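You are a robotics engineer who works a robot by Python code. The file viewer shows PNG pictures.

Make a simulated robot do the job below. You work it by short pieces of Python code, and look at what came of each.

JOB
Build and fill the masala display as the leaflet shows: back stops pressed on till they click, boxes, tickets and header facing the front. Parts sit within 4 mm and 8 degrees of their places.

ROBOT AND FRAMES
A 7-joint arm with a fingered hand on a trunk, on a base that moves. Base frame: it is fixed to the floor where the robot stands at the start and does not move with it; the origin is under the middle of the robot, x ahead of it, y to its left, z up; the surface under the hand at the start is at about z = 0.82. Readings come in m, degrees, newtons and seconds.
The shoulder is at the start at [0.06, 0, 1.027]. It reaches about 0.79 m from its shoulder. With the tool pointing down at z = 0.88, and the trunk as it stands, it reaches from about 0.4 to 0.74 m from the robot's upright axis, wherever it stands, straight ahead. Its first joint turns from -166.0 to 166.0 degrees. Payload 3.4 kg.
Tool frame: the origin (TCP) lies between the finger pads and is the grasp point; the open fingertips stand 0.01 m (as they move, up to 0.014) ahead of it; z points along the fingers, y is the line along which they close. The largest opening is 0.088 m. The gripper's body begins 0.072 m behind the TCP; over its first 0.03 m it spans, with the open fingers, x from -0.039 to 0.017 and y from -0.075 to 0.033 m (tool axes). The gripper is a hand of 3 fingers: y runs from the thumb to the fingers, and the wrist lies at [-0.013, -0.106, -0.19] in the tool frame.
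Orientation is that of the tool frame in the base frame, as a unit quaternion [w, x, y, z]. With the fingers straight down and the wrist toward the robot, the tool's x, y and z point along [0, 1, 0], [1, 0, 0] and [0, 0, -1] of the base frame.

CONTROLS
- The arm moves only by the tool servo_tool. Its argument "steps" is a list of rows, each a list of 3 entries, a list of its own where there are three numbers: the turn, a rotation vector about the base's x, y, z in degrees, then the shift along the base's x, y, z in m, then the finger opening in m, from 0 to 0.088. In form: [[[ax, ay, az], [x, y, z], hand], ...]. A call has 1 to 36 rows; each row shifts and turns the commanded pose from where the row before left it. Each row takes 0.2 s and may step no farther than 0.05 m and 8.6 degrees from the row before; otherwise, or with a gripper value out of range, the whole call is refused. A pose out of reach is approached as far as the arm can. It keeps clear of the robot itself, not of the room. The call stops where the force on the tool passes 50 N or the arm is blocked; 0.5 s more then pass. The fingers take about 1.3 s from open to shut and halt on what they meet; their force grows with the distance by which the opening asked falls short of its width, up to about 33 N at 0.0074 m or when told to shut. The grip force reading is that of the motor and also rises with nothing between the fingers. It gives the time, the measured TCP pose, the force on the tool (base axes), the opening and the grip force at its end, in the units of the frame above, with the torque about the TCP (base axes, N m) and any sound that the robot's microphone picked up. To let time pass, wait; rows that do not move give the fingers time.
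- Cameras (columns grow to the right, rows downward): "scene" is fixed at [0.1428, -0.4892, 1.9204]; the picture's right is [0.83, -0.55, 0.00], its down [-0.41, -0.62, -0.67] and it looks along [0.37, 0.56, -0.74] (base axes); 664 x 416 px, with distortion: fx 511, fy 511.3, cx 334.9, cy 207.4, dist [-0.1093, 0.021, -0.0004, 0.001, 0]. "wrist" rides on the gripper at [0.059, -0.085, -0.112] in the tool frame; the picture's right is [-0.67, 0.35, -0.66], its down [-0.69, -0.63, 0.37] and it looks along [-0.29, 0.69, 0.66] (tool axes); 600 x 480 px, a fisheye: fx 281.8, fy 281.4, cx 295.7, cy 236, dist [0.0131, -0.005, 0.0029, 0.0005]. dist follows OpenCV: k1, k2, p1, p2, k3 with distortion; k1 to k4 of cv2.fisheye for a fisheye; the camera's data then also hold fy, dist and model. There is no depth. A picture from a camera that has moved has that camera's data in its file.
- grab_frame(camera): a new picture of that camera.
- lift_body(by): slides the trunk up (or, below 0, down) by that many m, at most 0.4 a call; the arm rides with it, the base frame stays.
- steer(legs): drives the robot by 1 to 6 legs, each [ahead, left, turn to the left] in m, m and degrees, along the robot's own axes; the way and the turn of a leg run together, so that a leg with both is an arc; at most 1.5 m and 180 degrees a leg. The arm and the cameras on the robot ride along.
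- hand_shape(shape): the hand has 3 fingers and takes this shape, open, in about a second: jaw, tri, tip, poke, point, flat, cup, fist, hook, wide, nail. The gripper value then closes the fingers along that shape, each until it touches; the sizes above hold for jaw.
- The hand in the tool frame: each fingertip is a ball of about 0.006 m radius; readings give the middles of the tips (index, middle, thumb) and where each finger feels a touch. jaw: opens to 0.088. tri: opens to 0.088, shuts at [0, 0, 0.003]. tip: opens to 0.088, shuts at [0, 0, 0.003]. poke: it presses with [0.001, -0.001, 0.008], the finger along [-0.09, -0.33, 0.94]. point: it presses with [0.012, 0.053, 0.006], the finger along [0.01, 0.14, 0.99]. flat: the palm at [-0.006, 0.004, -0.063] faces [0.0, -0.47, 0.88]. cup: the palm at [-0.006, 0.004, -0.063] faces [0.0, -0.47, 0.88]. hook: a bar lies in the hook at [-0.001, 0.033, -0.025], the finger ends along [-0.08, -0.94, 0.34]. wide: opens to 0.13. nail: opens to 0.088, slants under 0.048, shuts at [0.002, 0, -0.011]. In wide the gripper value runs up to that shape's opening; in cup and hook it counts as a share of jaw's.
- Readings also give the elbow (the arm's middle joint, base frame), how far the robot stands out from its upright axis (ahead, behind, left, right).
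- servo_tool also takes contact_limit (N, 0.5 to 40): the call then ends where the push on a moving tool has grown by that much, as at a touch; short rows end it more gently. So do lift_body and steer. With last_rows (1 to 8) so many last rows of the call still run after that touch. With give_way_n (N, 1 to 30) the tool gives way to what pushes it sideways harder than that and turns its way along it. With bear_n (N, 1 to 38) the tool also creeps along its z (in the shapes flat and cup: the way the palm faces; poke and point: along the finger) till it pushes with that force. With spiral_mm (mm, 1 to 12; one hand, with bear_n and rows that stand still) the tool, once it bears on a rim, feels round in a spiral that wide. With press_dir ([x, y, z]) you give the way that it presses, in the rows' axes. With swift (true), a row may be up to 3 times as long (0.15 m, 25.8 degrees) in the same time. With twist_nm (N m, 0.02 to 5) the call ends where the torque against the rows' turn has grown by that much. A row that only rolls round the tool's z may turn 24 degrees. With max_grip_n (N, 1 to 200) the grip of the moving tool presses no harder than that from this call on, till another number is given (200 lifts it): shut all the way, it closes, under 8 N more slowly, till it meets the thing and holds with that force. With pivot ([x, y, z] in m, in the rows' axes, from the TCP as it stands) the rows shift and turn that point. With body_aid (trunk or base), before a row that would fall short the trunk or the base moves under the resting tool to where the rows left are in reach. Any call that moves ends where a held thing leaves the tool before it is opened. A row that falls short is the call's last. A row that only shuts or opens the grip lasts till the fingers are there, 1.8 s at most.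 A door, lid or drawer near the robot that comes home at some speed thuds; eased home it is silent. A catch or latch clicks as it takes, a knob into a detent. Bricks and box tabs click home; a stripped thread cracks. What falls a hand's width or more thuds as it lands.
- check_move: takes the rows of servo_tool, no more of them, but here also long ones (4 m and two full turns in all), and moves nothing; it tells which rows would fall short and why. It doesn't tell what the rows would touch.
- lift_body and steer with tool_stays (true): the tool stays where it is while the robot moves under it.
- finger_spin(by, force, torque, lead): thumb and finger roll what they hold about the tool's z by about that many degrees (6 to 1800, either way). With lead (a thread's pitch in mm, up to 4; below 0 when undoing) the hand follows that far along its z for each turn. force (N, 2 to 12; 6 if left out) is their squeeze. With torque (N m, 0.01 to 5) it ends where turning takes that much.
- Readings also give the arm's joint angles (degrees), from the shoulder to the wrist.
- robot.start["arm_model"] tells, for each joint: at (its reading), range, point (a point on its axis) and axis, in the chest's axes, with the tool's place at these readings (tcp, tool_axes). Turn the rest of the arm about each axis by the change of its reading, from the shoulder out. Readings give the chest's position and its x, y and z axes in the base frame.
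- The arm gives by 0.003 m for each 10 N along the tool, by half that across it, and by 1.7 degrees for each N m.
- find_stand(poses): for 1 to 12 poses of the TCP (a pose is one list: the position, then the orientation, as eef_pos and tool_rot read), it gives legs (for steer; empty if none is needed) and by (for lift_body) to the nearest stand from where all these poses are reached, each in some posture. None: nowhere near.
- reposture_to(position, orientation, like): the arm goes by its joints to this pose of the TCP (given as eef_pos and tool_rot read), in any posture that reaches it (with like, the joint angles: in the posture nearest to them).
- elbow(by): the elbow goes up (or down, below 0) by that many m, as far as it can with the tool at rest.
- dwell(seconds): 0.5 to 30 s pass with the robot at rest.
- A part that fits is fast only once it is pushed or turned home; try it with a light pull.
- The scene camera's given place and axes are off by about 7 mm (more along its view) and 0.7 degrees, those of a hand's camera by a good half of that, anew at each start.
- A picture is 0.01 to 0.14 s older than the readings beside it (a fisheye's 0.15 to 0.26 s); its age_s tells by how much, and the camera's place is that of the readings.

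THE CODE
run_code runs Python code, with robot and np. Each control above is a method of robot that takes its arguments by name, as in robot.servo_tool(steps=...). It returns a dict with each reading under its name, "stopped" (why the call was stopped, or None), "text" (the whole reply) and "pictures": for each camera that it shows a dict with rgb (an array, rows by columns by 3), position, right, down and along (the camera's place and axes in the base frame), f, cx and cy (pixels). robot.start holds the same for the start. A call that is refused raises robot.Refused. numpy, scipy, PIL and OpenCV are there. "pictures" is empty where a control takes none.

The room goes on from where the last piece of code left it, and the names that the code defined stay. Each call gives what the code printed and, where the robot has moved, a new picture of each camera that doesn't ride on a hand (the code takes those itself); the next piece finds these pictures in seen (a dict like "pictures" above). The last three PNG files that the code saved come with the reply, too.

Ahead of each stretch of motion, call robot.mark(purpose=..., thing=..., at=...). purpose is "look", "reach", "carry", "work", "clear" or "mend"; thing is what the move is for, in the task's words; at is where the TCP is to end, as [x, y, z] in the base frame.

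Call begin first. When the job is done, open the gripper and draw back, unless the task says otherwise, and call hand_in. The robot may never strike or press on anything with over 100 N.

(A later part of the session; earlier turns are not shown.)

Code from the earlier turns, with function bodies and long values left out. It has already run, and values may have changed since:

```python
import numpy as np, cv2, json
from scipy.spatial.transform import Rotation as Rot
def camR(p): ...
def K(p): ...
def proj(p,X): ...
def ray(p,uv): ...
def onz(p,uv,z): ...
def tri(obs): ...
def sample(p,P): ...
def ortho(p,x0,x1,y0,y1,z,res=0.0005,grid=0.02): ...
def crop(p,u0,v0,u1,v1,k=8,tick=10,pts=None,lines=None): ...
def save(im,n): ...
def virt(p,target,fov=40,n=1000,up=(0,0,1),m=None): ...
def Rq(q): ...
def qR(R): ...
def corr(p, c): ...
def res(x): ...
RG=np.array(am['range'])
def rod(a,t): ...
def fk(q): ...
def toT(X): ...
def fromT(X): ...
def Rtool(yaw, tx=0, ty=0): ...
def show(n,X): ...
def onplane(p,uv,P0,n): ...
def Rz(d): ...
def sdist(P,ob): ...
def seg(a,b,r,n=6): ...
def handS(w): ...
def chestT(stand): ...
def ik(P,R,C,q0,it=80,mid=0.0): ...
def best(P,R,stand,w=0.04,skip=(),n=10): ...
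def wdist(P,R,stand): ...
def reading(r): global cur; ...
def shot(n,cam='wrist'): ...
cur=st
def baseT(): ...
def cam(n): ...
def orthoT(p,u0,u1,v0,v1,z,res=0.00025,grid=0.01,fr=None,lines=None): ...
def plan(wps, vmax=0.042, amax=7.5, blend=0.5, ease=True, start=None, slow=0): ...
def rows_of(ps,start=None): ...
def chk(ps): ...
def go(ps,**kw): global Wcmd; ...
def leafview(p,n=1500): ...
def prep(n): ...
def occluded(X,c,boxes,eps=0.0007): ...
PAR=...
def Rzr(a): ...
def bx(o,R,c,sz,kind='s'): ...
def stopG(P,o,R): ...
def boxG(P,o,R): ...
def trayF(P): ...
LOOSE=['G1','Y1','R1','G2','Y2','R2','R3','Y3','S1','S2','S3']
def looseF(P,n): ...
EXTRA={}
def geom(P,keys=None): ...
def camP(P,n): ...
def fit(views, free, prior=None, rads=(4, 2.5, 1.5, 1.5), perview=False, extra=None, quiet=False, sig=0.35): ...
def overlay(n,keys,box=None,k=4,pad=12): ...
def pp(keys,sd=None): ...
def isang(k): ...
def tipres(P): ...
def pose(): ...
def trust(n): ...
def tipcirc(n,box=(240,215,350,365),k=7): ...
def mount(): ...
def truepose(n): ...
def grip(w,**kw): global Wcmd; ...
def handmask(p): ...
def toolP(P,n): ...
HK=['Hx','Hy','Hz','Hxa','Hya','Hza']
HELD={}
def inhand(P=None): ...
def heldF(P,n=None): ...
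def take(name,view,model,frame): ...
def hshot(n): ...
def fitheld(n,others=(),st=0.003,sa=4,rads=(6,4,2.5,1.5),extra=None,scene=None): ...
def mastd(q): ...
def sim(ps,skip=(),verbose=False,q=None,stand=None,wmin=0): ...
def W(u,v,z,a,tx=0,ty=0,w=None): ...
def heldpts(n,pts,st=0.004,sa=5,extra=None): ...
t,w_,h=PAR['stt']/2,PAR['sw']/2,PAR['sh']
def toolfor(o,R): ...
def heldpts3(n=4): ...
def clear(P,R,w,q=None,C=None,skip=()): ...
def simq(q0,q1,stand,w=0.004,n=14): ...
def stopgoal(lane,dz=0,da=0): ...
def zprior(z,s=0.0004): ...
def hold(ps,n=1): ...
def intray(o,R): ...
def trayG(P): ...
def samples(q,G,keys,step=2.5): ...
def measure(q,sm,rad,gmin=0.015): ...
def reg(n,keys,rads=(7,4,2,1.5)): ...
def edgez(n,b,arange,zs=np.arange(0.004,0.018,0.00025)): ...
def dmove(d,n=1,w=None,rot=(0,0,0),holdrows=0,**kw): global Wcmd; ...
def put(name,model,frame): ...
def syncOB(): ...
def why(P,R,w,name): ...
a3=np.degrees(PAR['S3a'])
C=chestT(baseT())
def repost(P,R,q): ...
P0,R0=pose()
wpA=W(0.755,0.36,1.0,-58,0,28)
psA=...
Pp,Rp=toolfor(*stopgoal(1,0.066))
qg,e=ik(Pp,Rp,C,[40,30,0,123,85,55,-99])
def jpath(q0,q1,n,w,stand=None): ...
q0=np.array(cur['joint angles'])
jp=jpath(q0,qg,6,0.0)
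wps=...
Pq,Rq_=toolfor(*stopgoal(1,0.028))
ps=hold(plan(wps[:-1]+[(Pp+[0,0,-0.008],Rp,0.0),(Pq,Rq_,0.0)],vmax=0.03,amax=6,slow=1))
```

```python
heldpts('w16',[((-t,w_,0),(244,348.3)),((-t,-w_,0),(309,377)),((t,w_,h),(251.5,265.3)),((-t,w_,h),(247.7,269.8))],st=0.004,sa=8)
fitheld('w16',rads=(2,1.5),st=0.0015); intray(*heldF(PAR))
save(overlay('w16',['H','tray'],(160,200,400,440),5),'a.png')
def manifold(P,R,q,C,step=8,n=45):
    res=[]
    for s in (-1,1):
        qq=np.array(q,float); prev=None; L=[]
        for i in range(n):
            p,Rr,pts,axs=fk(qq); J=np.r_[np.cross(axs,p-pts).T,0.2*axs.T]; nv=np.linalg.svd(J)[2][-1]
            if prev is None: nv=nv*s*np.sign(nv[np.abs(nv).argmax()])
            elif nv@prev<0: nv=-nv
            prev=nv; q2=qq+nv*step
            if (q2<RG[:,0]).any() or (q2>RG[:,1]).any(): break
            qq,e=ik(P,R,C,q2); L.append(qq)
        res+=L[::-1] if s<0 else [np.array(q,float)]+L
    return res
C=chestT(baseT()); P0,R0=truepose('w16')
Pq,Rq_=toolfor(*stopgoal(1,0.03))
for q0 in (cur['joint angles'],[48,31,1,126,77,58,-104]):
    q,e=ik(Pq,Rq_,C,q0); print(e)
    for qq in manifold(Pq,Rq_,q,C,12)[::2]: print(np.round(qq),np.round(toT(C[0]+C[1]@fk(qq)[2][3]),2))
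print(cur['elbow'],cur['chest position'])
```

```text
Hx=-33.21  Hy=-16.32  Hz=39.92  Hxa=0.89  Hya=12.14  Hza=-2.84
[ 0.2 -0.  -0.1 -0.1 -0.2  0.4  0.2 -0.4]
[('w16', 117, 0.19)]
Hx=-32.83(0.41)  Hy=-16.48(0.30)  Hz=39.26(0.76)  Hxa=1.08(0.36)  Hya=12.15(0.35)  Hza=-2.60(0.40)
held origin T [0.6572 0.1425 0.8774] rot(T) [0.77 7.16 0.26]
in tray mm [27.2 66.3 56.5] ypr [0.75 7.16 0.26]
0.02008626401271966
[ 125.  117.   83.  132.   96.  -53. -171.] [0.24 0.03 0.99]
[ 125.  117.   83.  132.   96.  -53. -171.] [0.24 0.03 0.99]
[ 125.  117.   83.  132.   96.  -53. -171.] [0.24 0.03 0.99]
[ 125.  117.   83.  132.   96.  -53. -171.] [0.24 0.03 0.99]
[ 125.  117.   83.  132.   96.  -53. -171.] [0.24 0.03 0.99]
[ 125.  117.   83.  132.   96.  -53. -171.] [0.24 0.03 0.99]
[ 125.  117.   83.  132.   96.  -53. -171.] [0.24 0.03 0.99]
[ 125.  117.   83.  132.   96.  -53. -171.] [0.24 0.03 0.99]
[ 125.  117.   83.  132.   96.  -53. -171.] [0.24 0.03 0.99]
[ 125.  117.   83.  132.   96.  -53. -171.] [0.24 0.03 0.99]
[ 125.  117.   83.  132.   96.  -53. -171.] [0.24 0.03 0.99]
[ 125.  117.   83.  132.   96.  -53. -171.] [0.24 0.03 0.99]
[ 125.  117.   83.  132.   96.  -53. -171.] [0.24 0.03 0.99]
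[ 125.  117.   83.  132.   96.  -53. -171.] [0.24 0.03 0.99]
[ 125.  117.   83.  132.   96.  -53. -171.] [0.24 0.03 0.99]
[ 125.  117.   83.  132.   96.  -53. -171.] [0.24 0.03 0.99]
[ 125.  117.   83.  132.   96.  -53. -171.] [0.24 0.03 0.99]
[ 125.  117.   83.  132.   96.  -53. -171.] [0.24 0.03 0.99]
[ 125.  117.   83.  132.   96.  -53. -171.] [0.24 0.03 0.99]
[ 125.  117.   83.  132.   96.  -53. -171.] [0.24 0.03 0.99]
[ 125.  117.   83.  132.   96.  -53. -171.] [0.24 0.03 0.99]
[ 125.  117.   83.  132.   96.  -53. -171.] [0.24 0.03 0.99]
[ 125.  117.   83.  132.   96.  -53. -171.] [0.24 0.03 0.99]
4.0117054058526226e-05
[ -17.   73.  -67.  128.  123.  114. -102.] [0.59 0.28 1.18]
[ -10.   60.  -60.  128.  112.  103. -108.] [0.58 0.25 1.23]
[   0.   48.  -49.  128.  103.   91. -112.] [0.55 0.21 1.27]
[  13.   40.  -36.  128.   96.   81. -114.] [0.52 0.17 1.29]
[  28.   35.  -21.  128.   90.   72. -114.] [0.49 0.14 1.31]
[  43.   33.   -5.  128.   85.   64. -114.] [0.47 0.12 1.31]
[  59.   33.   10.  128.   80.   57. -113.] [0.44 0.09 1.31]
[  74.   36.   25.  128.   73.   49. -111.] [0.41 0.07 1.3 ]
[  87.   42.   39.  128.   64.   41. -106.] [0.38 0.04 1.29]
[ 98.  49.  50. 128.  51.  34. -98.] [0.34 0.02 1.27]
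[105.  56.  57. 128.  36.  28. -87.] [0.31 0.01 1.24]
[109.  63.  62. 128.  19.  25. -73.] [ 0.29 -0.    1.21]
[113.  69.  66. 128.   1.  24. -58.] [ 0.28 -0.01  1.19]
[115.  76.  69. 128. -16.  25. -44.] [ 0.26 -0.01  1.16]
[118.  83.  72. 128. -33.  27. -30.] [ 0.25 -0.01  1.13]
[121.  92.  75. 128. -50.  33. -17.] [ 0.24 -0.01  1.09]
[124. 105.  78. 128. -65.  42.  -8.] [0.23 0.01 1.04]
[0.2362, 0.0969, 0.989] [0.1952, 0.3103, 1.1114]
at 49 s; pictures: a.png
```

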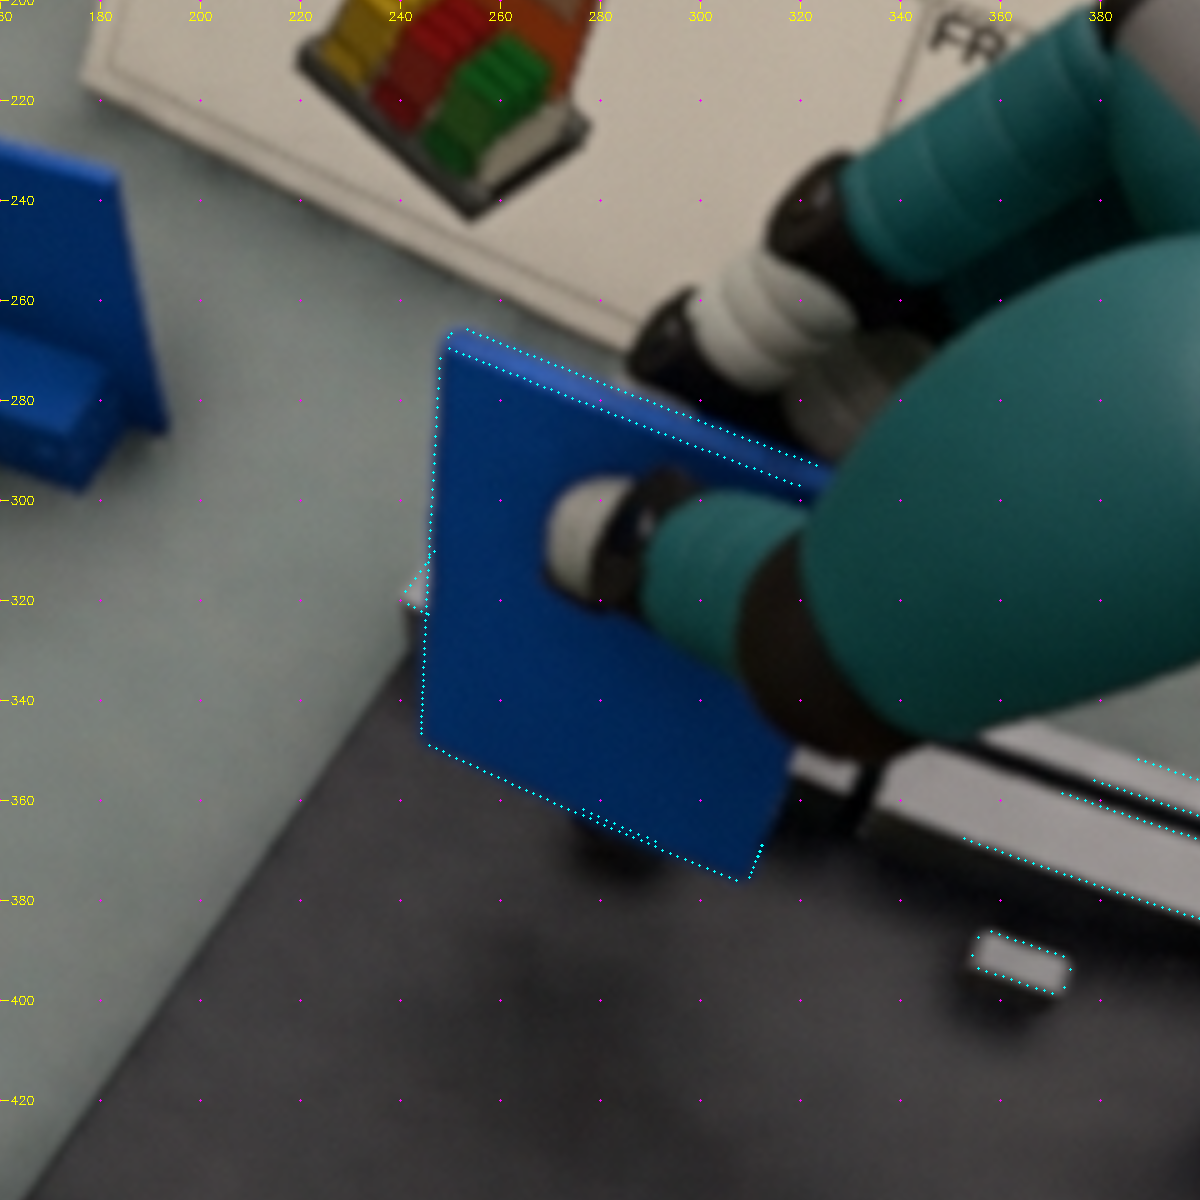

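```python
qc=np.array(cur['joint angles'])
def swing(q0,q1,n=12):
    C=chestT(baseT()); Ps=[];cl=[]
    for t_ in np.linspace(0,1,n):
        q=q0+(q1-q0)*t_; p,R,_,_=fk(q); P=C[0]+C[1]@p; R=C[1]@R; Ps.append(toT(P)); cl.append(clear(P,R,0.004,q,C)[0])
    Ps=np.array(Ps); return np.round(Ps.min(0),3),np.round(Ps.max(0),3),min(cl)
for dz in (0.05,0.08):
    Pq,Rq_=toolfor(*stopgoal(1,dz)); q,e=ik(Pq,Rq_,C,[48,31,1,126,77,58,-104])
    for qq in manifold(Pq,Rq_,q,C,12)[4:26:2]: print(dz,np.round(qq),swing(qc,qq))
```

```text
0.05 [  -1.   43.  -51.  129.  100.   89. -110.] (array([0.508, 0.135, 0.686]), array([0.682, 0.355, 0.934]), (-0.07, 'table'))
0.05 [  12.   35.  -37.  129.   94.   79. -111.] (array([0.553, 0.14 , 0.705]), array([0.683, 0.319, 0.934]), (-0.06, 'table'))
0.05 [  27.   31.  -22.  129.   88.   71. -111.] (array([0.596, 0.143, 0.731]), array([0.684, 0.284, 0.934]), (-0.058, 'table'))
0.05 [  43.   29.   -6.  129.   83.   65. -111.] (array([0.634, 0.143, 0.761]), array([0.686, 0.249, 0.934]), (-0.048, 'table'))
0.05 [  58.   29.   10.  129.   78.   58. -109.] (array([0.666, 0.143, 0.796]), array([0.693, 0.213, 0.934]), (-0.04, 'H-table'))
0.05 [  74.   32.   26.  129.   72.   51. -107.] (array([0.67 , 0.143, 0.832]), array([0.704, 0.177, 0.934]), (-0.04, 'H-table'))
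0.05 [  88.   37.   40.  129.   64.   44. -103.] (array([0.67 , 0.137, 0.867]), array([0.719, 0.145, 0.934]), (-0.012, 'H-railB'))
0.05 [ 99.  44.  52. 129.  53.  36. -96.] (array([0.67 , 0.109, 0.893]), array([0.731, 0.143, 0.934]), (-0.006, 'H-railB'))
0.05 [106.  52.  60. 129.  38.  30. -85.] (array([0.67 , 0.085, 0.906]), array([0.74 , 0.143, 0.934]), (0.003, 'H-railB'))
0.05 [111.  60.  65. 129.  21.  26. -72.] (array([0.67 , 0.065, 0.912]), array([0.748, 0.143, 0.947]), (0.009, 'H-railB'))
0.05 [114.  66.  69. 129.   4.  25. -57.] (array([0.671, 0.049, 0.915]), array([0.755, 0.143, 0.965]), (0.012, 'H-railB'))
0.08 [  -3.   36.  -54.  130.   95.   86. -106.] (array([0.507, 0.129, 0.688]), array([0.68 , 0.339, 0.964]), (-0.068, 'table'))
0.08 [  11.   28.  -39.  130.   89.   77. -106.] (array([0.552, 0.134, 0.708]), array([0.681, 0.305, 0.964]), (-0.061, 'table'))
0.08 [  26.   24.  -23.  130.   85.   71. -106.] (array([0.596, 0.138, 0.735]), array([0.683, 0.273, 0.964]), (-0.06, 'table'))
0.08 [  42.   22.   -7.  130.   81.   65. -105.] (array([0.635, 0.141, 0.767]), array([0.685, 0.24 , 0.964]), (-0.047, 'table'))
0.08 [  58.   23.   10.  130.   76.   60. -104.] (array([0.669, 0.142, 0.803]), array([0.692, 0.206, 0.964]), (-0.04, 'H-table'))
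0.08 [  74.   25.   26.  130.   72.   54. -102.] (array([0.671, 0.14 , 0.842]), array([0.705, 0.17 , 0.964]), (-0.034, 'H-table'))
0.08 [ 88.  29.  42. 130.  65.  48. -99.] (array([0.67 , 0.128, 0.878]), array([0.721, 0.143, 0.964]), (-0.013, 'H-railB'))
0.08 [100.  37.  55. 130.  55.  40. -93.] (array([0.67 , 0.1  , 0.905]), array([0.733, 0.143, 0.964]), (0.002, 'H-railB'))
0.08 [109.  45.  64. 130.  41.  34. -83.] (array([0.67 , 0.075, 0.915]), array([0.741, 0.143, 0.964]), (0.012, 'H-railB'))
0.08 [113.  54.  70. 130.  25.  29. -70.] (array([0.67 , 0.057, 0.919]), array([0.748, 0.143, 0.976]), (0.016, 'H-railB'))
0.08 [116.  61.  73. 130.   8.  27. -56.] (array([0.671, 0.042, 0.921]), array([0.754, 0.143, 0.994]), (0.017, 'H-railB'))
at 49 s; pictures: none, as the robot has not moved
```

```python
def track(ps,q,C,start=None,sub=6):
    q=np.array(q,float); out=[]
    p,R,_,_=fk(q); P0,R0=(C[0]+C[1]@p,C[1]@R)
    for P,R,w in ps:
        rv=Rot.from_matrix(R@R0.T).as_rotvec(); m6=999
        for k in range(1,sub+1):
            q,e=ik(P0+(P-P0)*k/sub,Rot.from_rotvec(rv*k/sub).as_matrix()@R0,C,q,it=12); m6=min(m6,abs(q[5]))
        out.append((q,e,m6)); P0,R0=P,R
    return out
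def sim(ps,skip=(),verbose=False,q=None,stand=None,wmin=0,sub=4):
    C=chestT(stand or baseT()); q=np.array(cur['joint angles'] if q is None else q); worst={}; emax=0; md=1; lim=np.full(7,999.); dq=0; s6=999; s2=999
    for (P,R,w),(q1,e,m6) in zip(ps,track(ps,q,C,sub=sub)):
        cl=clear(P,R,max(w,wmin),q1,C,skip); emax=max(emax,e); md=min(md,mastd(q1)); lim=np.minimum(lim,np.minimum(q1-RG[:,0],RG[:,1]-q1)); dq=max(dq,np.abs(q1-q).max()); q=q1; s6=min(s6,m6); s2=min(s2,abs(q[1]))
        for d,k in cl: worst[k]=min(worst.get(k,9),d)
        if verbose: print(np.round(toT(P),3),np.round(q),round(e,4),cl[:2])
    print('sim rows',len(ps),'err',round(emax,4),'q',np.round(q),'mast',md,'lim j%d %.0f'%(lim.argmin()+1,lim.min()),'dq %.0f min|q6| %.0f min|q2| %.0f'%(dq,s6,s2),'clear',sorted([(v,k) for k,v in worst.items()])[:4]); return q
sim(ps,q=q0 if False else [-13.9,10.5,17.7,126.2,106.9,-42.2,-24.7],verbose=True,sub=12)
for dzz in (0.04,0.06):
    ps_=plan([(P0+[0,0,dzz],R0,0.0)],start=(P0,R0)); qu=sim(ps_)
    Pq,Rq_=toolfor(*stopgoal(1,0.075)); q,e=ik(Pq,Rq_,C,[48,31,1,126,77,58,-104])
    for qq in manifold(Pq,Rq_,q,C,12)[14:26:2]: print(np.round(qq),swing(qu,qq))
```

```text
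[0.761 0.35  0.994] [-12.  10.  17. 127. 106. -38. -27.] 0.0 [(0.065, 'H-S1'), (0.077, 'H-R1')]
[0.77  0.332 0.985] [ -8.  10.  14. 128. 104. -29. -34.] 0.0001 [(0.057, 'H-S1'), (0.07, 'H-leaf')]
[0.775 0.312 0.976] [ -4.  11.  12. 128. 102. -20. -41.] 0.0001 [(0.05, 'H-S1'), (0.061, 'H-leaf')]
[0.776 0.293 0.968] [  1.  11.  10. 129. 101. -12. -49.] 0.0001 [(0.043, 'H-S1'), (0.056, 'H-leaf')]
[0.774 0.273 0.962] [  9.  12.  11. 129. 106.  -4. -62.] 0.0002 [(0.037, 'H-S1'), (0.054, 'H-leaf')]
[0.768 0.252 0.956] [ 42.  16.  39. 130. 111.  -2. -80.] 0.0002 [(0.033, 'H-S1'), (0.055, 'H-leaf')]
[0.759 0.232 0.951] [ 69.  27.  62. 130. 110.  -5. -96.] 0.0002 [(0.03, 'H-S1'), (0.059, 'H-leaf')]
[0.748 0.213 0.948] [  85.   42.   73.  130.  110.  -11. -113.] 0.0001 [(0.036, 'H-S1'), (0.053, 'H-railB')]
[0.734 0.195 0.946] [  94.   56.   78.  130.  112.  -18. -131.] 0.0 [(0.045, 'H-railB'), (0.051, 'H-S1')]
[0.717 0.179 0.945] [ 102.   69.   81.  129.  116.  -25. -147.] 0.0 [(0.04, 'H-railB'), (0.058, 'H-tray')]
[0.7   0.164 0.945] [ 109.   79.   83.  129.  119.  -32. -162.] 0.0002 [(0.04, 'H-railB'), (0.058, 'H-tray')]
[0.681 0.151 0.943] [ 116.   93.   85.  129.  116.  -42. -171.] 0.0001 [(0.04, 'H-railB'), (0.057, 'H-tray')]
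[0.671 0.144 0.937] [ 120.  116.   89.  128.  103.  -60. -171.] 0.0001 [(0.035, 'H-railB'), (0.051, 'H-tray')]
[0.669 0.143 0.926] [ 121.  117.   88.  128.  101.  -60. -171.] 0.0056 [(0.026, 'H-railB'), (0.04, 'H-tray')]
[0.668 0.142 0.918] [ 122.  117.   86.  128.  100.  -59. -171.] 0.0082 [(0.019, 'H-railB'), (0.032, 'H-tray')]
[0.668 0.142 0.914] [ 122.  117.   86.  128.   99.  -59. -171.] 0.0094 [(0.016, 'H-railB'), (0.028, 'H-tray')]
[0.668 0.142 0.914] [ 122.  117.   86.  128.   99.  -59. -171.] 0.0094 [(0.016, 'H-railB'), (0.028, 'H-tray')]
sim rows 17 err 0.0094 q [ 122.  117.   86.  128.   99.  -59. -171.] mast 0.114 lim j2 1 dq 34 min|q6| 1 min|q2| 10 clear [(0.016, 'H-railB'), (0.028, 'H-tray'), (0.03, 'H-S1'), (0.039, 'H-table')]
sim rows 1 err 0.0 q [ 118.  115.   96.  128.  106.  -64. -168.] mast 0.114 lim j2 3 dq 7 min|q6| 62 min|q2| 115 clear [(0.068, 'H-railB'), (0.084, 'H-tray'), (0.088, 'H-p1'), (0.095, 'H-table')]
[  74.   26.   26.  130.   72.   54. -103.] (array([0.669, 0.143, 0.859]), array([0.715, 0.183, 0.97 ]), (-0.017, 'H-table'))
[ 88.  30.  41. 130.  65.  47. -99.] (array([0.669, 0.14 , 0.898]), array([0.73 , 0.149, 0.97 ]), (0.0, 'H-railB'))
[100.  38.  54. 130.  55.  40. -93.] (array([0.669, 0.114, 0.931]), array([0.741, 0.144, 0.97 ]), (0.032, 'H-railB'))
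[108.  47.  63. 130.  41.  33. -83.] (array([0.669, 0.088, 0.949]), array([0.748, 0.144, 0.97 ]), (0.041, 'H-leaf'))
[113.  55.  69. 130.  24.  29. -70.] (array([0.669, 0.069, 0.955]), array([0.755, 0.144, 0.983]), (0.042, 'H-leaf'))
[116.  62.  73. 130.   7.  27. -56.] (array([0.669, 0.053, 0.958]), array([0.761, 0.144, 1.002]), (0.043, 'H-leaf'))
sim rows 2 err 0.0002 q [ 117.  113.   99.  128.  108.  -65. -166.] mast 0.114 lim j2 2 dq 5 min|q6| 62 min|q2| 113 clear [(0.058, 'H-railB'), (0.074, 'H-tray'), (0.085, 'H-table'), (0.086, 'H-p1')]
[  74.   26.   26.  130.   72.   54. -103.] (array([0.669, 0.143, 0.869]), array([0.722, 0.187, 0.99 ]), (-0.012, 'H-railB'))
[ 88.  30.  41. 130.  65.  47. -99.] (array([0.669, 0.143, 0.908]), array([0.737, 0.153, 0.99 ]), (0.01, 'H-railB'))
[100.  38.  54. 130.  55.  40. -93.] (array([0.669, 0.119, 0.942]), array([0.747, 0.144, 0.99 ]), (0.04, 'H-leaf'))
[108.  47.  63. 130.  41.  33. -83.] (array([0.669, 0.093, 0.959]), array([0.753, 0.144, 0.99 ]), (0.042, 'H-leaf'))
[113.  55.  69. 130.  24.  29. -70.] (array([0.669, 0.073, 0.959]), array([0.759, 0.144, 0.991]), (0.044, 'H-leaf'))
[116.  62.  73. 130.   7.  27. -56.] (array([0.669, 0.056, 0.959]), array([0.765, 0.144, 1.012]), (0.045, 'H-leaf'))
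at 49 s; pictures: none, as the robot has not moved
```

```python
Pq,Rq_=toolfor(*stopgoal(1,0.075)); qg,e=ik(Pq,Rq_,C,[106,45,61,130,44,35,-86]); print(np.round(qg))
Pl,Rl=toolfor(*stopgoal(1,0.0)); qe=sim(plan([(Pl,Rl,0.0)],start=(Pq,Rq_)),q=qg)
trust('w16')
robot.mark(purpose='mend',thing='back stop',at=list(Pq))
go(plan([(P0+[0,0,0.045],R0,0.0)],vmax=0.02))
print(swing(np.array(cur['joint angles']),qg))
repost(Pq,Rq_,qg)
```

```text
[106.  44.  61. 130.  44.  35. -86.]
sim rows 2 err 0.0 q [100.  60.  51. 126.  40.  28. -95.] mast 0.114 lim j4 18 dq 8 min|q6| 28 min|q2| 52 clear [(0.0, 'H-tray'), (0.003, 'H-railB'), (0.011, 'H-table'), (0.025, 'railB')]
t 50.7 stop None T [0.6695 0.1441 0.9751] F [-0.1, -0.9, -0.7] M [0.0, -0.02, -0.01] w 0.0 g 32.9 q [117.8, 103.8, 93.1, 127.3, 114.4, -54.9, -171.2]
    touch: [[0.006, 0.0009, 0.0014], [-0.0089, -0.0019, 0.0021], [-0.0001, -0.0034, 0.0011]] | joints allow a turn about the tool's z of: [360.0, 0.0]
   off aim mm [0.2 0.6 0.3] deg [-0.1  -0.23 -0.1 ]
(array([0.67 , 0.086, 0.946]), array([0.744, 0.143, 0.973]), (0.043, 'H-railB'))
t 53.9 stop None T [0.6711 0.1427 0.96  ] F [1.0, -0.2, 0.1] M [0.0, 0.0, -0.01] w 0.0 g 32.8 q [105.7, 44.6, 61.1, 129.5, 43.7, 34.6, -84.9]
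    touch: [[0.005, 0.0008, 0.0018], [-0.0092, -0.0009, 0.0031], [-0.0013, -0.0046, 0.0024]]
at 54 s; pictures: scene
```

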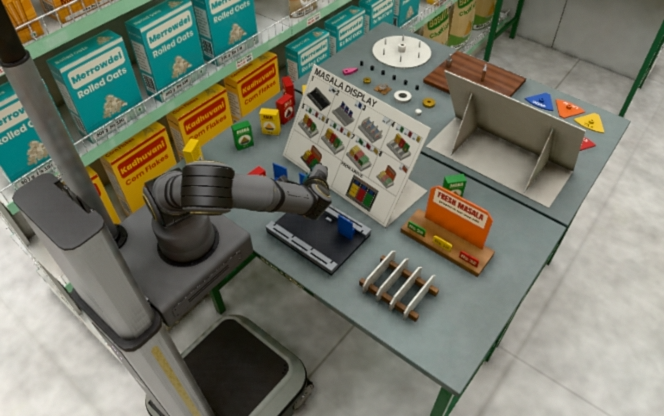

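```python
def heldshot(n,others=('tray',),box=(160,200,400,440),extra=None,rads=(3,2,1.5),st=0.001,sa=2,fn='a.png'):
    hshot(n); reg(n,list(others)); fitheld(n,rads=rads,st=st,sa=sa,extra=extra); intray(*heldF(PAR)); trust(n)
    save(overlay(n,['H']+list(others),box,int(1200/(box[2]-box[0]))),fn)
heldshot('w17',fn='b.png')
print('plate y at the fingertips',[(lambda o,R:((np.array([0,0,0.0025])-o)@R)[0])(*inhand())])
Pp,Rp=toolfor(*stopgoal(1,0.021))
ps=hold(plan([(Pp,Rp,0.0)],vmax=0.018,amax=3)); sim(ps)
robot.mark(purpose='carry',thing='back stop',at=list(Pp))
go(ps); heldshot('w18'); shot('s18','scene'); save(overlay('s18',['H','tray'],(285,165,345,225),16),'c.png')
```

```text
[('w17', 304, 0.12)]
w17_0=0.12  w17_1=0.04  w17_2=-0.07  w17_3=-0.28  w17_4=1.28  w17_5=0.40
[('w17', 114, 0.15)]
Hx=-34.23(0.37)  Hy=-15.06(0.30)  Hz=38.79(0.75)  Hxa=1.13(0.31)  Hya=10.40(0.30)  Hza=1.00(0.37)
held origin T [0.6667 0.1409 0.9058] rot(T) [ 3.57 -1.63 -0.24]
in tray mm [36.6 64.7 84.9] ypr [ 3.56 -1.63 -0.24]
plate y at the fingertips [np.float64(0.005999396899550255)]
sim rows 6 err 0.0001 q [103.  55.  55. 130.  44.  25. -92.] mast 0.114 lim j4 17 dq 3 min|q6| 25 min|q2| 46 clear [(0.005, 'H-railB'), (0.021, 'H-tray'), (0.032, 'H-table'), (0.045, 'railB')]
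t 55.4 stop None T [0.6704 0.1439 0.9055] F [0.2, 0.2, -1.6] M [-0.01, 0.0, 0.0] w 0.0 g 33.0 q [102.7, 55.2, 55.2, 129.3, 43.4, 25.3, -91.3]
    touch: [[0.0048, 0.0014, 0.0023], [-0.009, -0.0005, 0.0025], [-0.0005, -0.0033, 0.0023]] | joints allow a turn about the tool's z of: [50.0, -180.0]
   off aim mm [-0.3  0.   0.3] deg [-0.3  -0.1   0.14]
[('w18', 137, 0.16)]
w18_0=0.12  w18_1=0.06  w18_2=0.03  w18_3=-0.38  w18_4=2.23  w18_5=-0.24
[('w18', 117, 0.19)]
Hx=-33.90(0.40)  Hy=-15.12(0.29)  Hz=38.92(0.71)  Hxa=1.57(0.36)  Hya=10.22(0.30)  Hza=1.54(0.42)
held origin T [0.6652 0.1421 0.8526] rot(T) [ 0.58 -0.24  0.19]
in tray mm [35.1 65.9 31.7] ypr [ 0.56 -0.24  0.19]
at 55 s; pictures: scene, b.png, a.png, c.png
```

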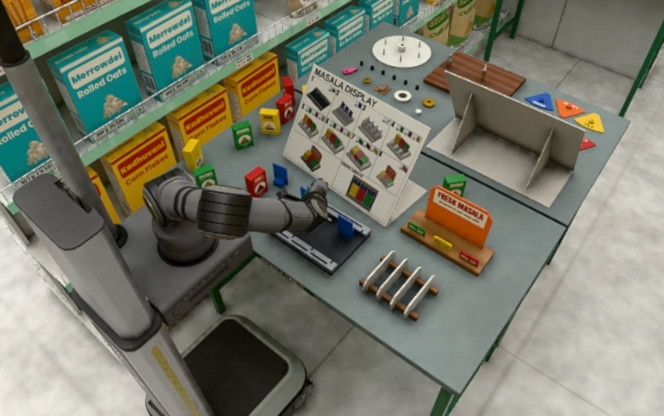

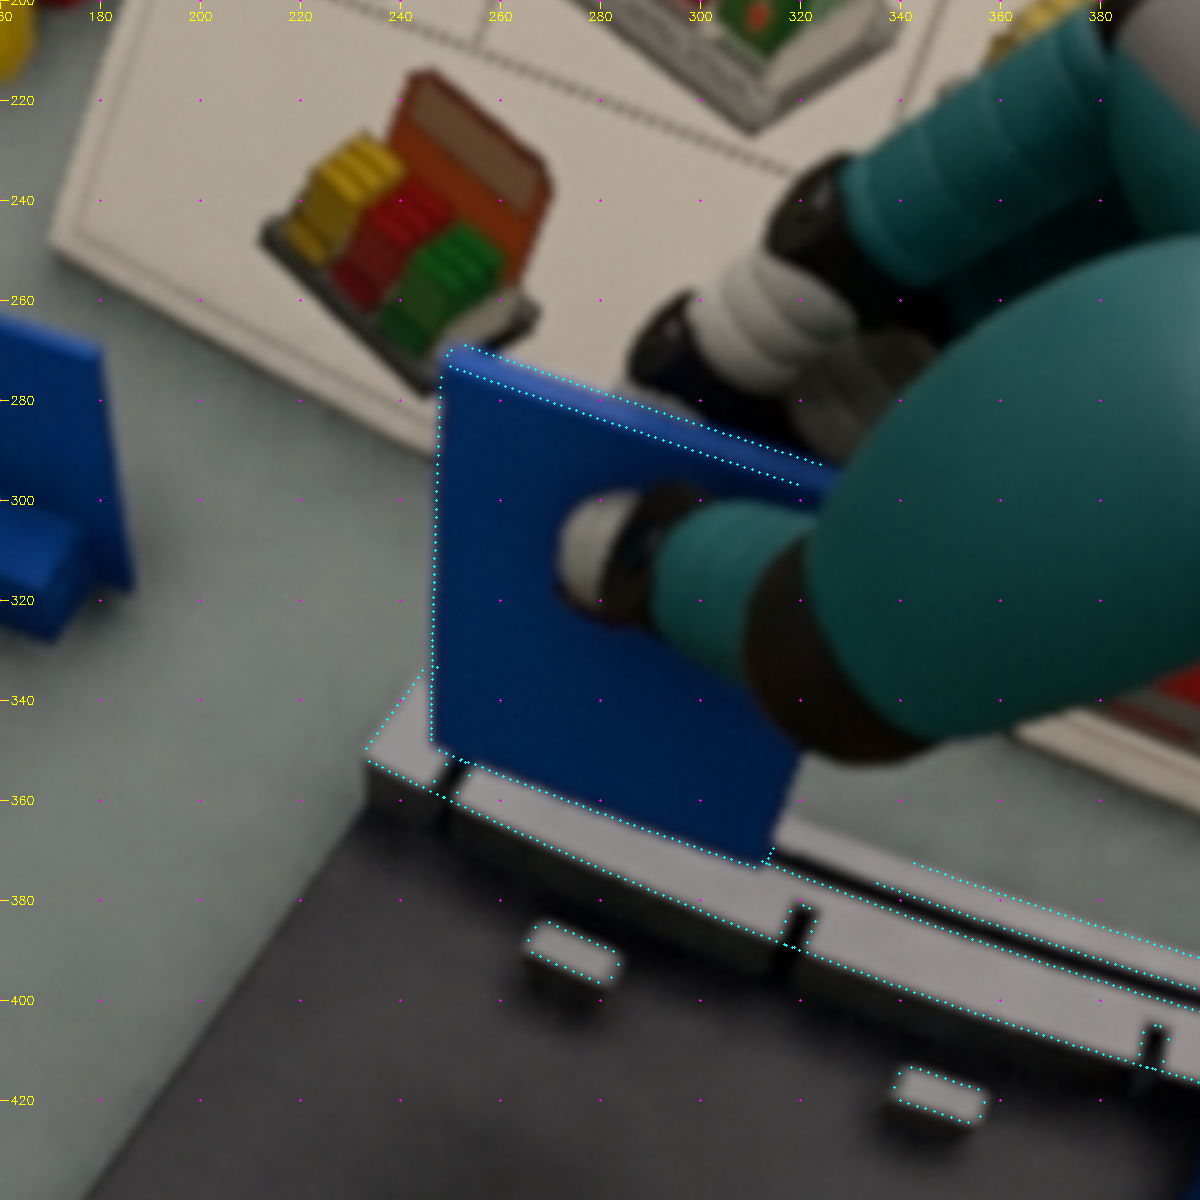

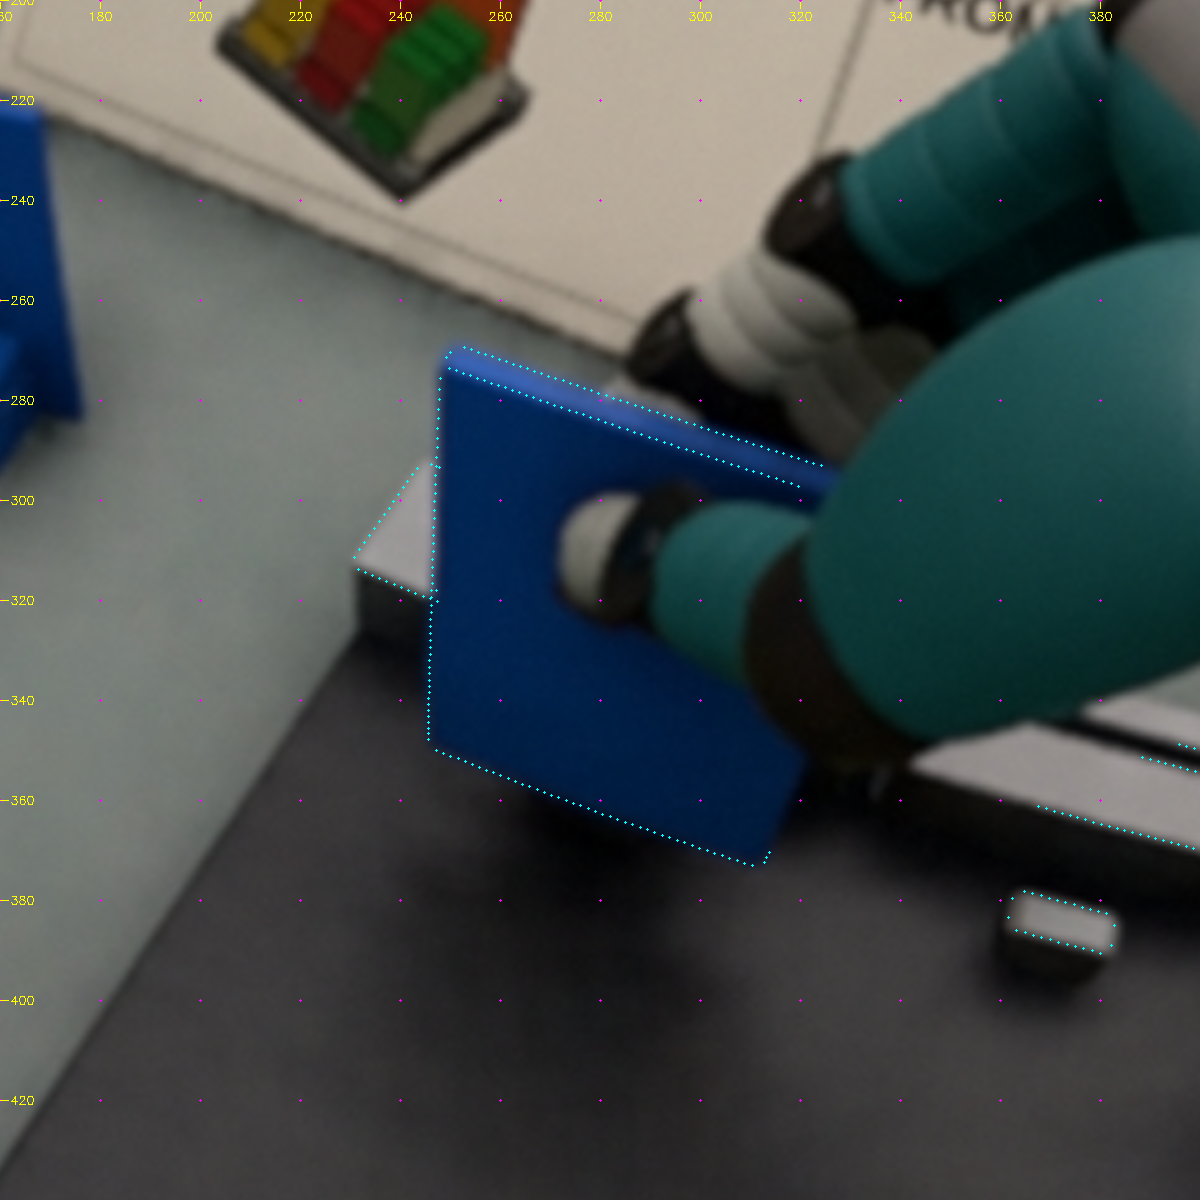

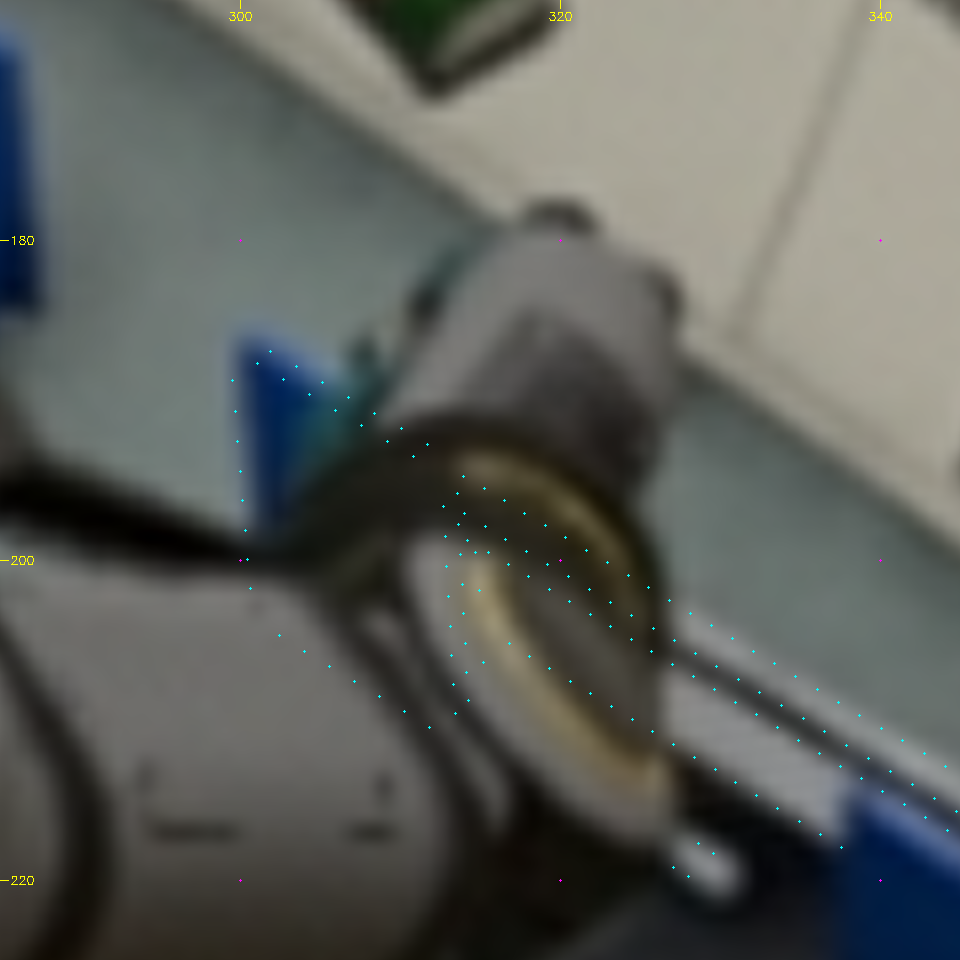

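```python
def planeprior(y=-0.0025,s=0.0003):
    def f(P):
        o,R=inhand(P); return np.array([((np.array([-0.001,y,0.0025])-o)@R)[0]/s])
    return f
fr=HK+['sw','sh']
pri={k:(PAR[k],np.radians(3) if isang(k) else 0.004) for k in fr}
sd=fit({'w18':['H']},fr,pri,extra=planeprior(-0.0022),rads=(2,1.5,1.5)); pp(fr,sd); intray(*heldF(PAR))
o_,R_=inhand(); print('TCP over the bottom',(-o_)@R_*1000)
# the same size from the stop standing on the table
keep={k:PAR[k] for k in ('sw','sh')}; H_=EXTRA.pop('H'); LOOSE.extend(['S3'])
fr=['S3u','S3v','S3a','sw','sh','S1u','S1v','S1a']
sd=fit({'w14':['S3','Y3','R2','Y2'],'w13':['S3','Y3','R2','Y2'],'w6':['S3','Y2','G2','S1','R1'],'w4':['S3','Y2','G2','R2','Y3','R1'],'w3':['S1','R1','tray','S3'],'w5':['S1','R1','G2','S3'],'w16':['S1','tray'],'w17':['S1','tray'],'w18':['S1','tray']},fr,{k:(PAR[k],0.1 if isang(k) else 0.004) for k in fr},perview=True,rads=(3,2,1.5)); pp(fr,sd)
LOOSE.remove('S3'); EXTRA['H']=H_
save(overlay('w17',['S1'],(60,220,240,380),6),'a.png')
```

```text
[('w18', 113, 0.27)]
Hx=-36.93(1.10)  Hy=-13.04(0.72)  Hz=43.99(1.66)  Hxa=1.29(0.62)  Hya=11.21(1.08)  Hza=1.30(0.59)  sw=47.81(0.66)  sh=70.19(1.99)
in tray mm [38.2 66.7 26.3] ypr [ 0.29  0.76 -0.05]
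TCP over the bottom [ 1.7683  0.7786 58.8635]
[('w14', 529, 0.34), ('w13', 438, 0.21), ('w6', 544, 0.26), ('w4', 556, 0.24), ('w3', 547, 0.16), ('w5', 514, 0.23), ('w16', 281, 0.13), ('w17', 397, 0.13), ('w18', 243, 0.15)]
S3u=940.79(0.15)  S3v=407.95(0.09)  S3a=-91.90(0.18)  sw=46.05(0.17)  sh=68.71(0.14)  S1u=711.28(0.08)  S1v=288.51(0.12)  S1a=189.96(0.17)
at 55 s; pictures: a.png
```

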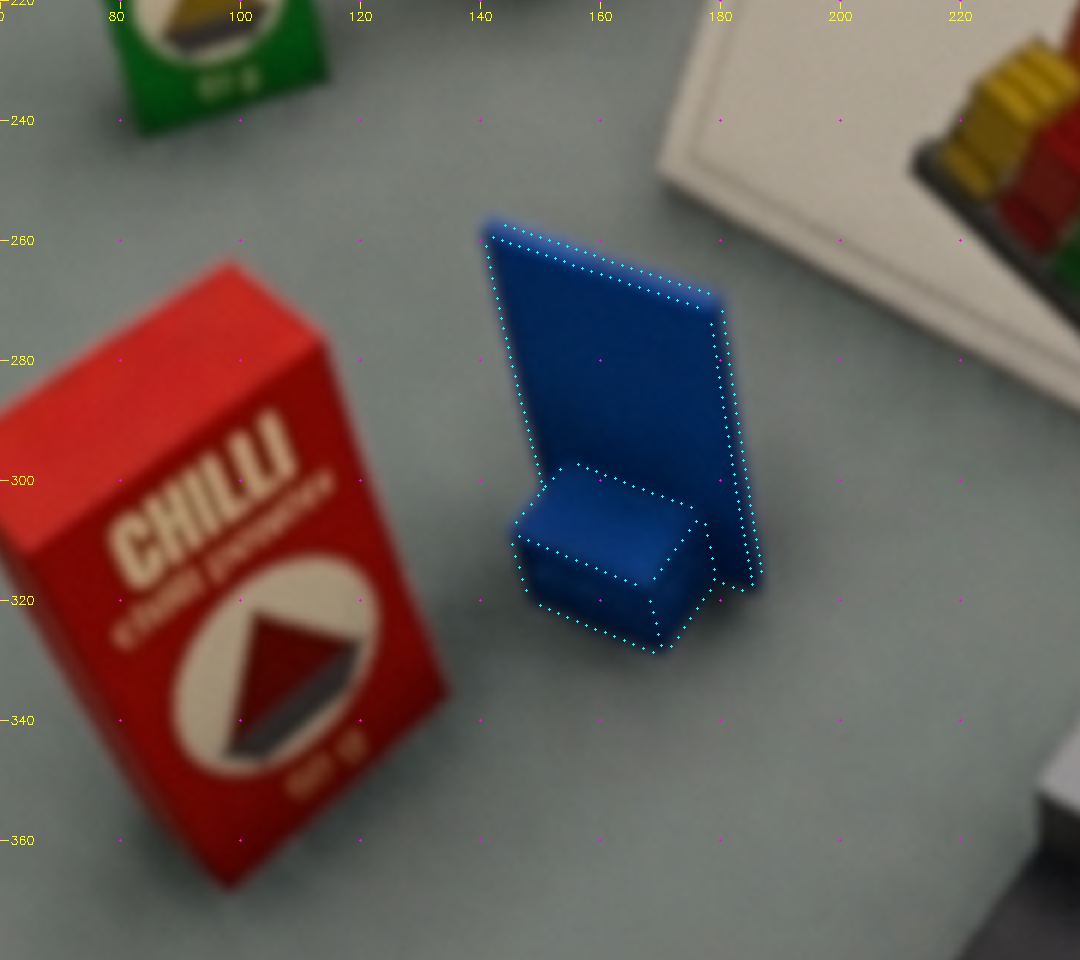

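```python
def heightprior(d,s=0.0003):
    def f(P):
        o,R=inhand(P); return np.array([(((-o)@R)[2]-d)/s])
    return f
reg('w18',['tray','S1'],rads=(2,2,1.5,1.5)); fitheld('w18',rads=(2,1.5),st=0.003,extra=heightprior(0.0561)); intray(*heldF(PAR)); trust('w18')
Pa,Ra=toolfor(*stopgoal(1,0.015,0.0001)); Pb,Rb=toolfor(*stopgoal(1,-0.004,0.0001))
ps=plan([(Pa,Ra,0.0),(Pb,Rb,0.0)],vmax=0.003,amax=1,blend=0,ease=False)
robot.mark(purpose='work',thing='back stop',at=list(toolfor(*stopgoal(1))[0]))
go(ps,contact_limit=6); heldshot('w19',('tray','S1'),extra=heightprior(0.0561))
```

```text
[('w18', 246, 0.14)]
w18_0=0.14  w18_1=0.08  w18_2=0.14  w18_3=-0.48  w18_4=2.38  w18_5=-0.34
[('w18', 113, 0.25)]
Hx=-34.95(0.24)  Hy=-14.15(0.18)  Hz=41.61(0.35)  Hxa=1.13(0.40)  Hya=11.44(0.18)  Hza=1.29(0.47)
held origin T [0.6666 0.1432 0.85  ] rot(T) [ 0.38  1.   -0.19]
in tray mm [36.5 67.  29.1] ypr [ 0.36  1.   -0.19]
t 56.9 stop stopped in row 5: the force on the tool changed by as much as was asked; the commanded pose now lies on the row's line, as far along as the tool got T [0.6674 0.1412 0.8998] F [-0.1, -0.5, 2.8] M [0.01, -0.01, 0.0] w 0.0 g 33.7 q [104.0, 57.6, 54.9, 129.4, 43.1, 24.7, -93.5]
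    touch: [[0.0051, 0.0005, 0.0018], [-0.0081, -0.0014, 0.0019], [-0.0013, -0.0038, 0.0016]] | joints allow a turn about the tool's z of: [50.0, -180.0] | stopped in row 5: the force on the tool changed by as much as was asked; the commanded pose now lies on the row's line, as far along as the tool got
   off aim mm [-1.  -1.3 17.1] deg [-0.02 -0.21 -0.11]
[('w19', 235, 0.13)]
w19_0=0.09  w19_1=0.04  w19_2=0.03  w19_3=0.68  w19_4=2.02  w19_5=0.38
[('w19', 114, 0.25)]
Hx=-34.59(0.21)  Hy=-14.17(0.18)  Hz=41.79(0.32)  Hxa=0.99(0.33)  Hya=11.73(0.18)  Hza=0.59(0.44)
held origin T [0.6656 0.1428 0.8447] rot(T) [-0.78  0.1   0.04]
in tray mm [35.5 66.6 23.8] ypr [-0.79  0.1   0.04]
at 57 s; pictures: scene, a.png
```

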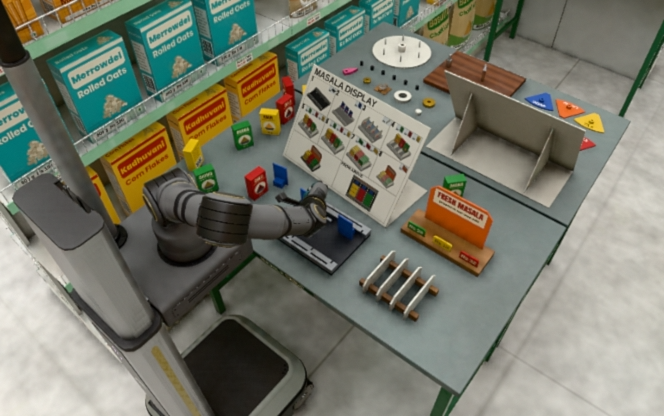

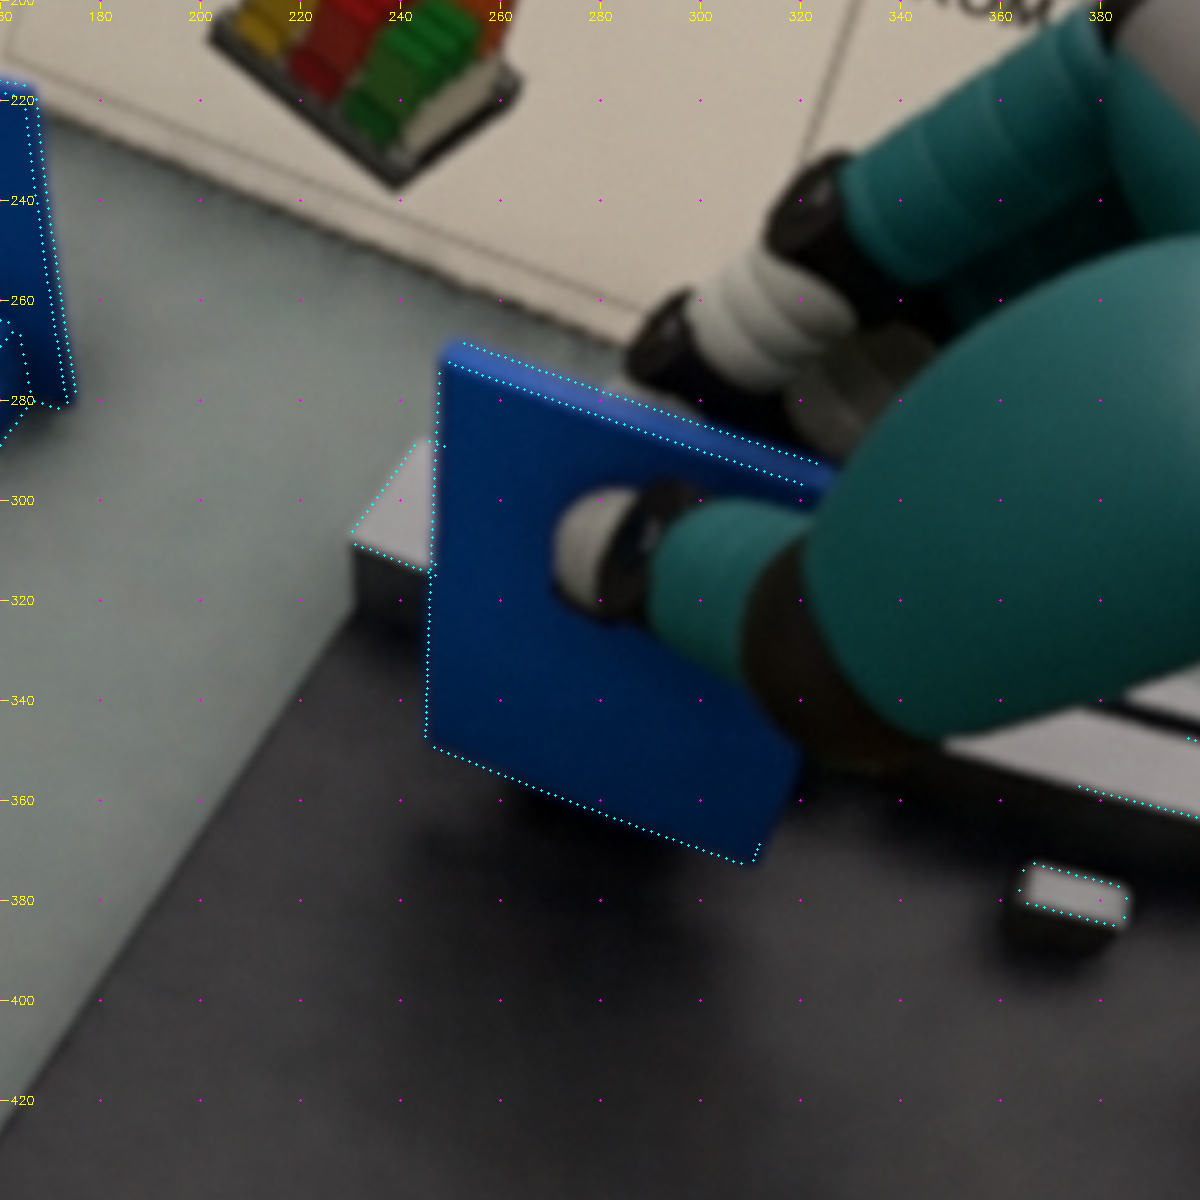

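```python
def trayz(z,s=0.0002):
    def f(P):
        o,R=heldF(P); return np.array([(o[2]-P['tz']-z)/s])
    return f
def fitscale(n,extra):
    keep={k:PAR[k] for k in ('sw','sh')}; fr=HK+['sw','sh']; HELD['view']=n
    sd=fit({n:['H']},fr,{k:(PAR[k],np.radians(2) if isang(k) else (0.0012 if k in keep else 0.004)) for k in fr},extra=extra,rads=(2,1.5,1.5)); pp(fr); intray(*heldF(PAR)); PAR.update(keep)
fitscale('w19',trayz(0.0215)); trust('w19')
o_,R_=heldF(PAR); g,_=stopgoal(1,0,0.0001); d=toT(g-o_); print(d)
robot.mark(purpose='work',thing='back stop',at=list(toolfor(*stopgoal(1))[0]))
rows=[[[0,0,0],[float(x) for x in fromT([d[0]*0.3,d[1]*0.3,0.0022])],0.0],[[0,0,0.],[float(x) for x in fromT([d[0]*0.7,d[1]*0.7,0])],0.0]]+[[[0,0,0],[0,0,-0.0025],0.0]]*8
reading(robot.servo_tool(steps=rows,contact_limit=7))
hshot('w20'); reg('w20',['tray','S1']); fitscale('w20',planeprior(-0.0027)); save(overlay('w20',['H','tray'],(160,200,400,440),5),'a.png')
```

```text
[('w19', 115, 0.23)]
Hx=-36.20  Hy=-13.28  Hz=43.71  Hxa=1.26  Hya=11.22  Hza=0.78  sw=47.34  sh=70.29
in tray mm [36.9 66.6 21.5] ypr [-0.57 -0.41  0.28]
[-0.0018 -0.0008 -0.0118]
t 58.5 stop stopped in row 6: the force on the tool changed by as much as was asked; the commanded pose now lies on the row's line, as far along as the tool got T [0.6664 0.1403 0.8996] F [-0.1, 0.0, 1.7] M [0.0, 0.01, 0.0] w 0.0 g 33.1 q [104.4, 57.5, 54.7, 129.5, 42.9, 25.0, -93.5]
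    touch: [[0.0053, -0.0005, 0.0016], [-0.0084, -0.0006, 0.0017], [-0.0001, -0.0035, 0.0018]] | joints allow a turn about the tool's z of: [50.0, -180.0] | stopped in row 6: the force on the tool changed by as much as was asked; the commanded pose now lies on the row's line, as far along as the tool got
[('w20', 238, 0.15)]
w20_0=0.05  w20_1=0.07  w20_2=0.04  w20_3=0.12  w20_4=1.11  w20_5=0.52
[('w20', 114, 0.23)]
Hx=-35.63  Hy=-12.92  Hz=42.84  Hxa=1.12  Hya=10.93  Hza=0.24  sw=47.39  sh=69.21
in tray mm [35.4 65.4 22.3] ypr [-1.12 -0.69  0.21]
at 59 s; pictures: scene, a.png
```

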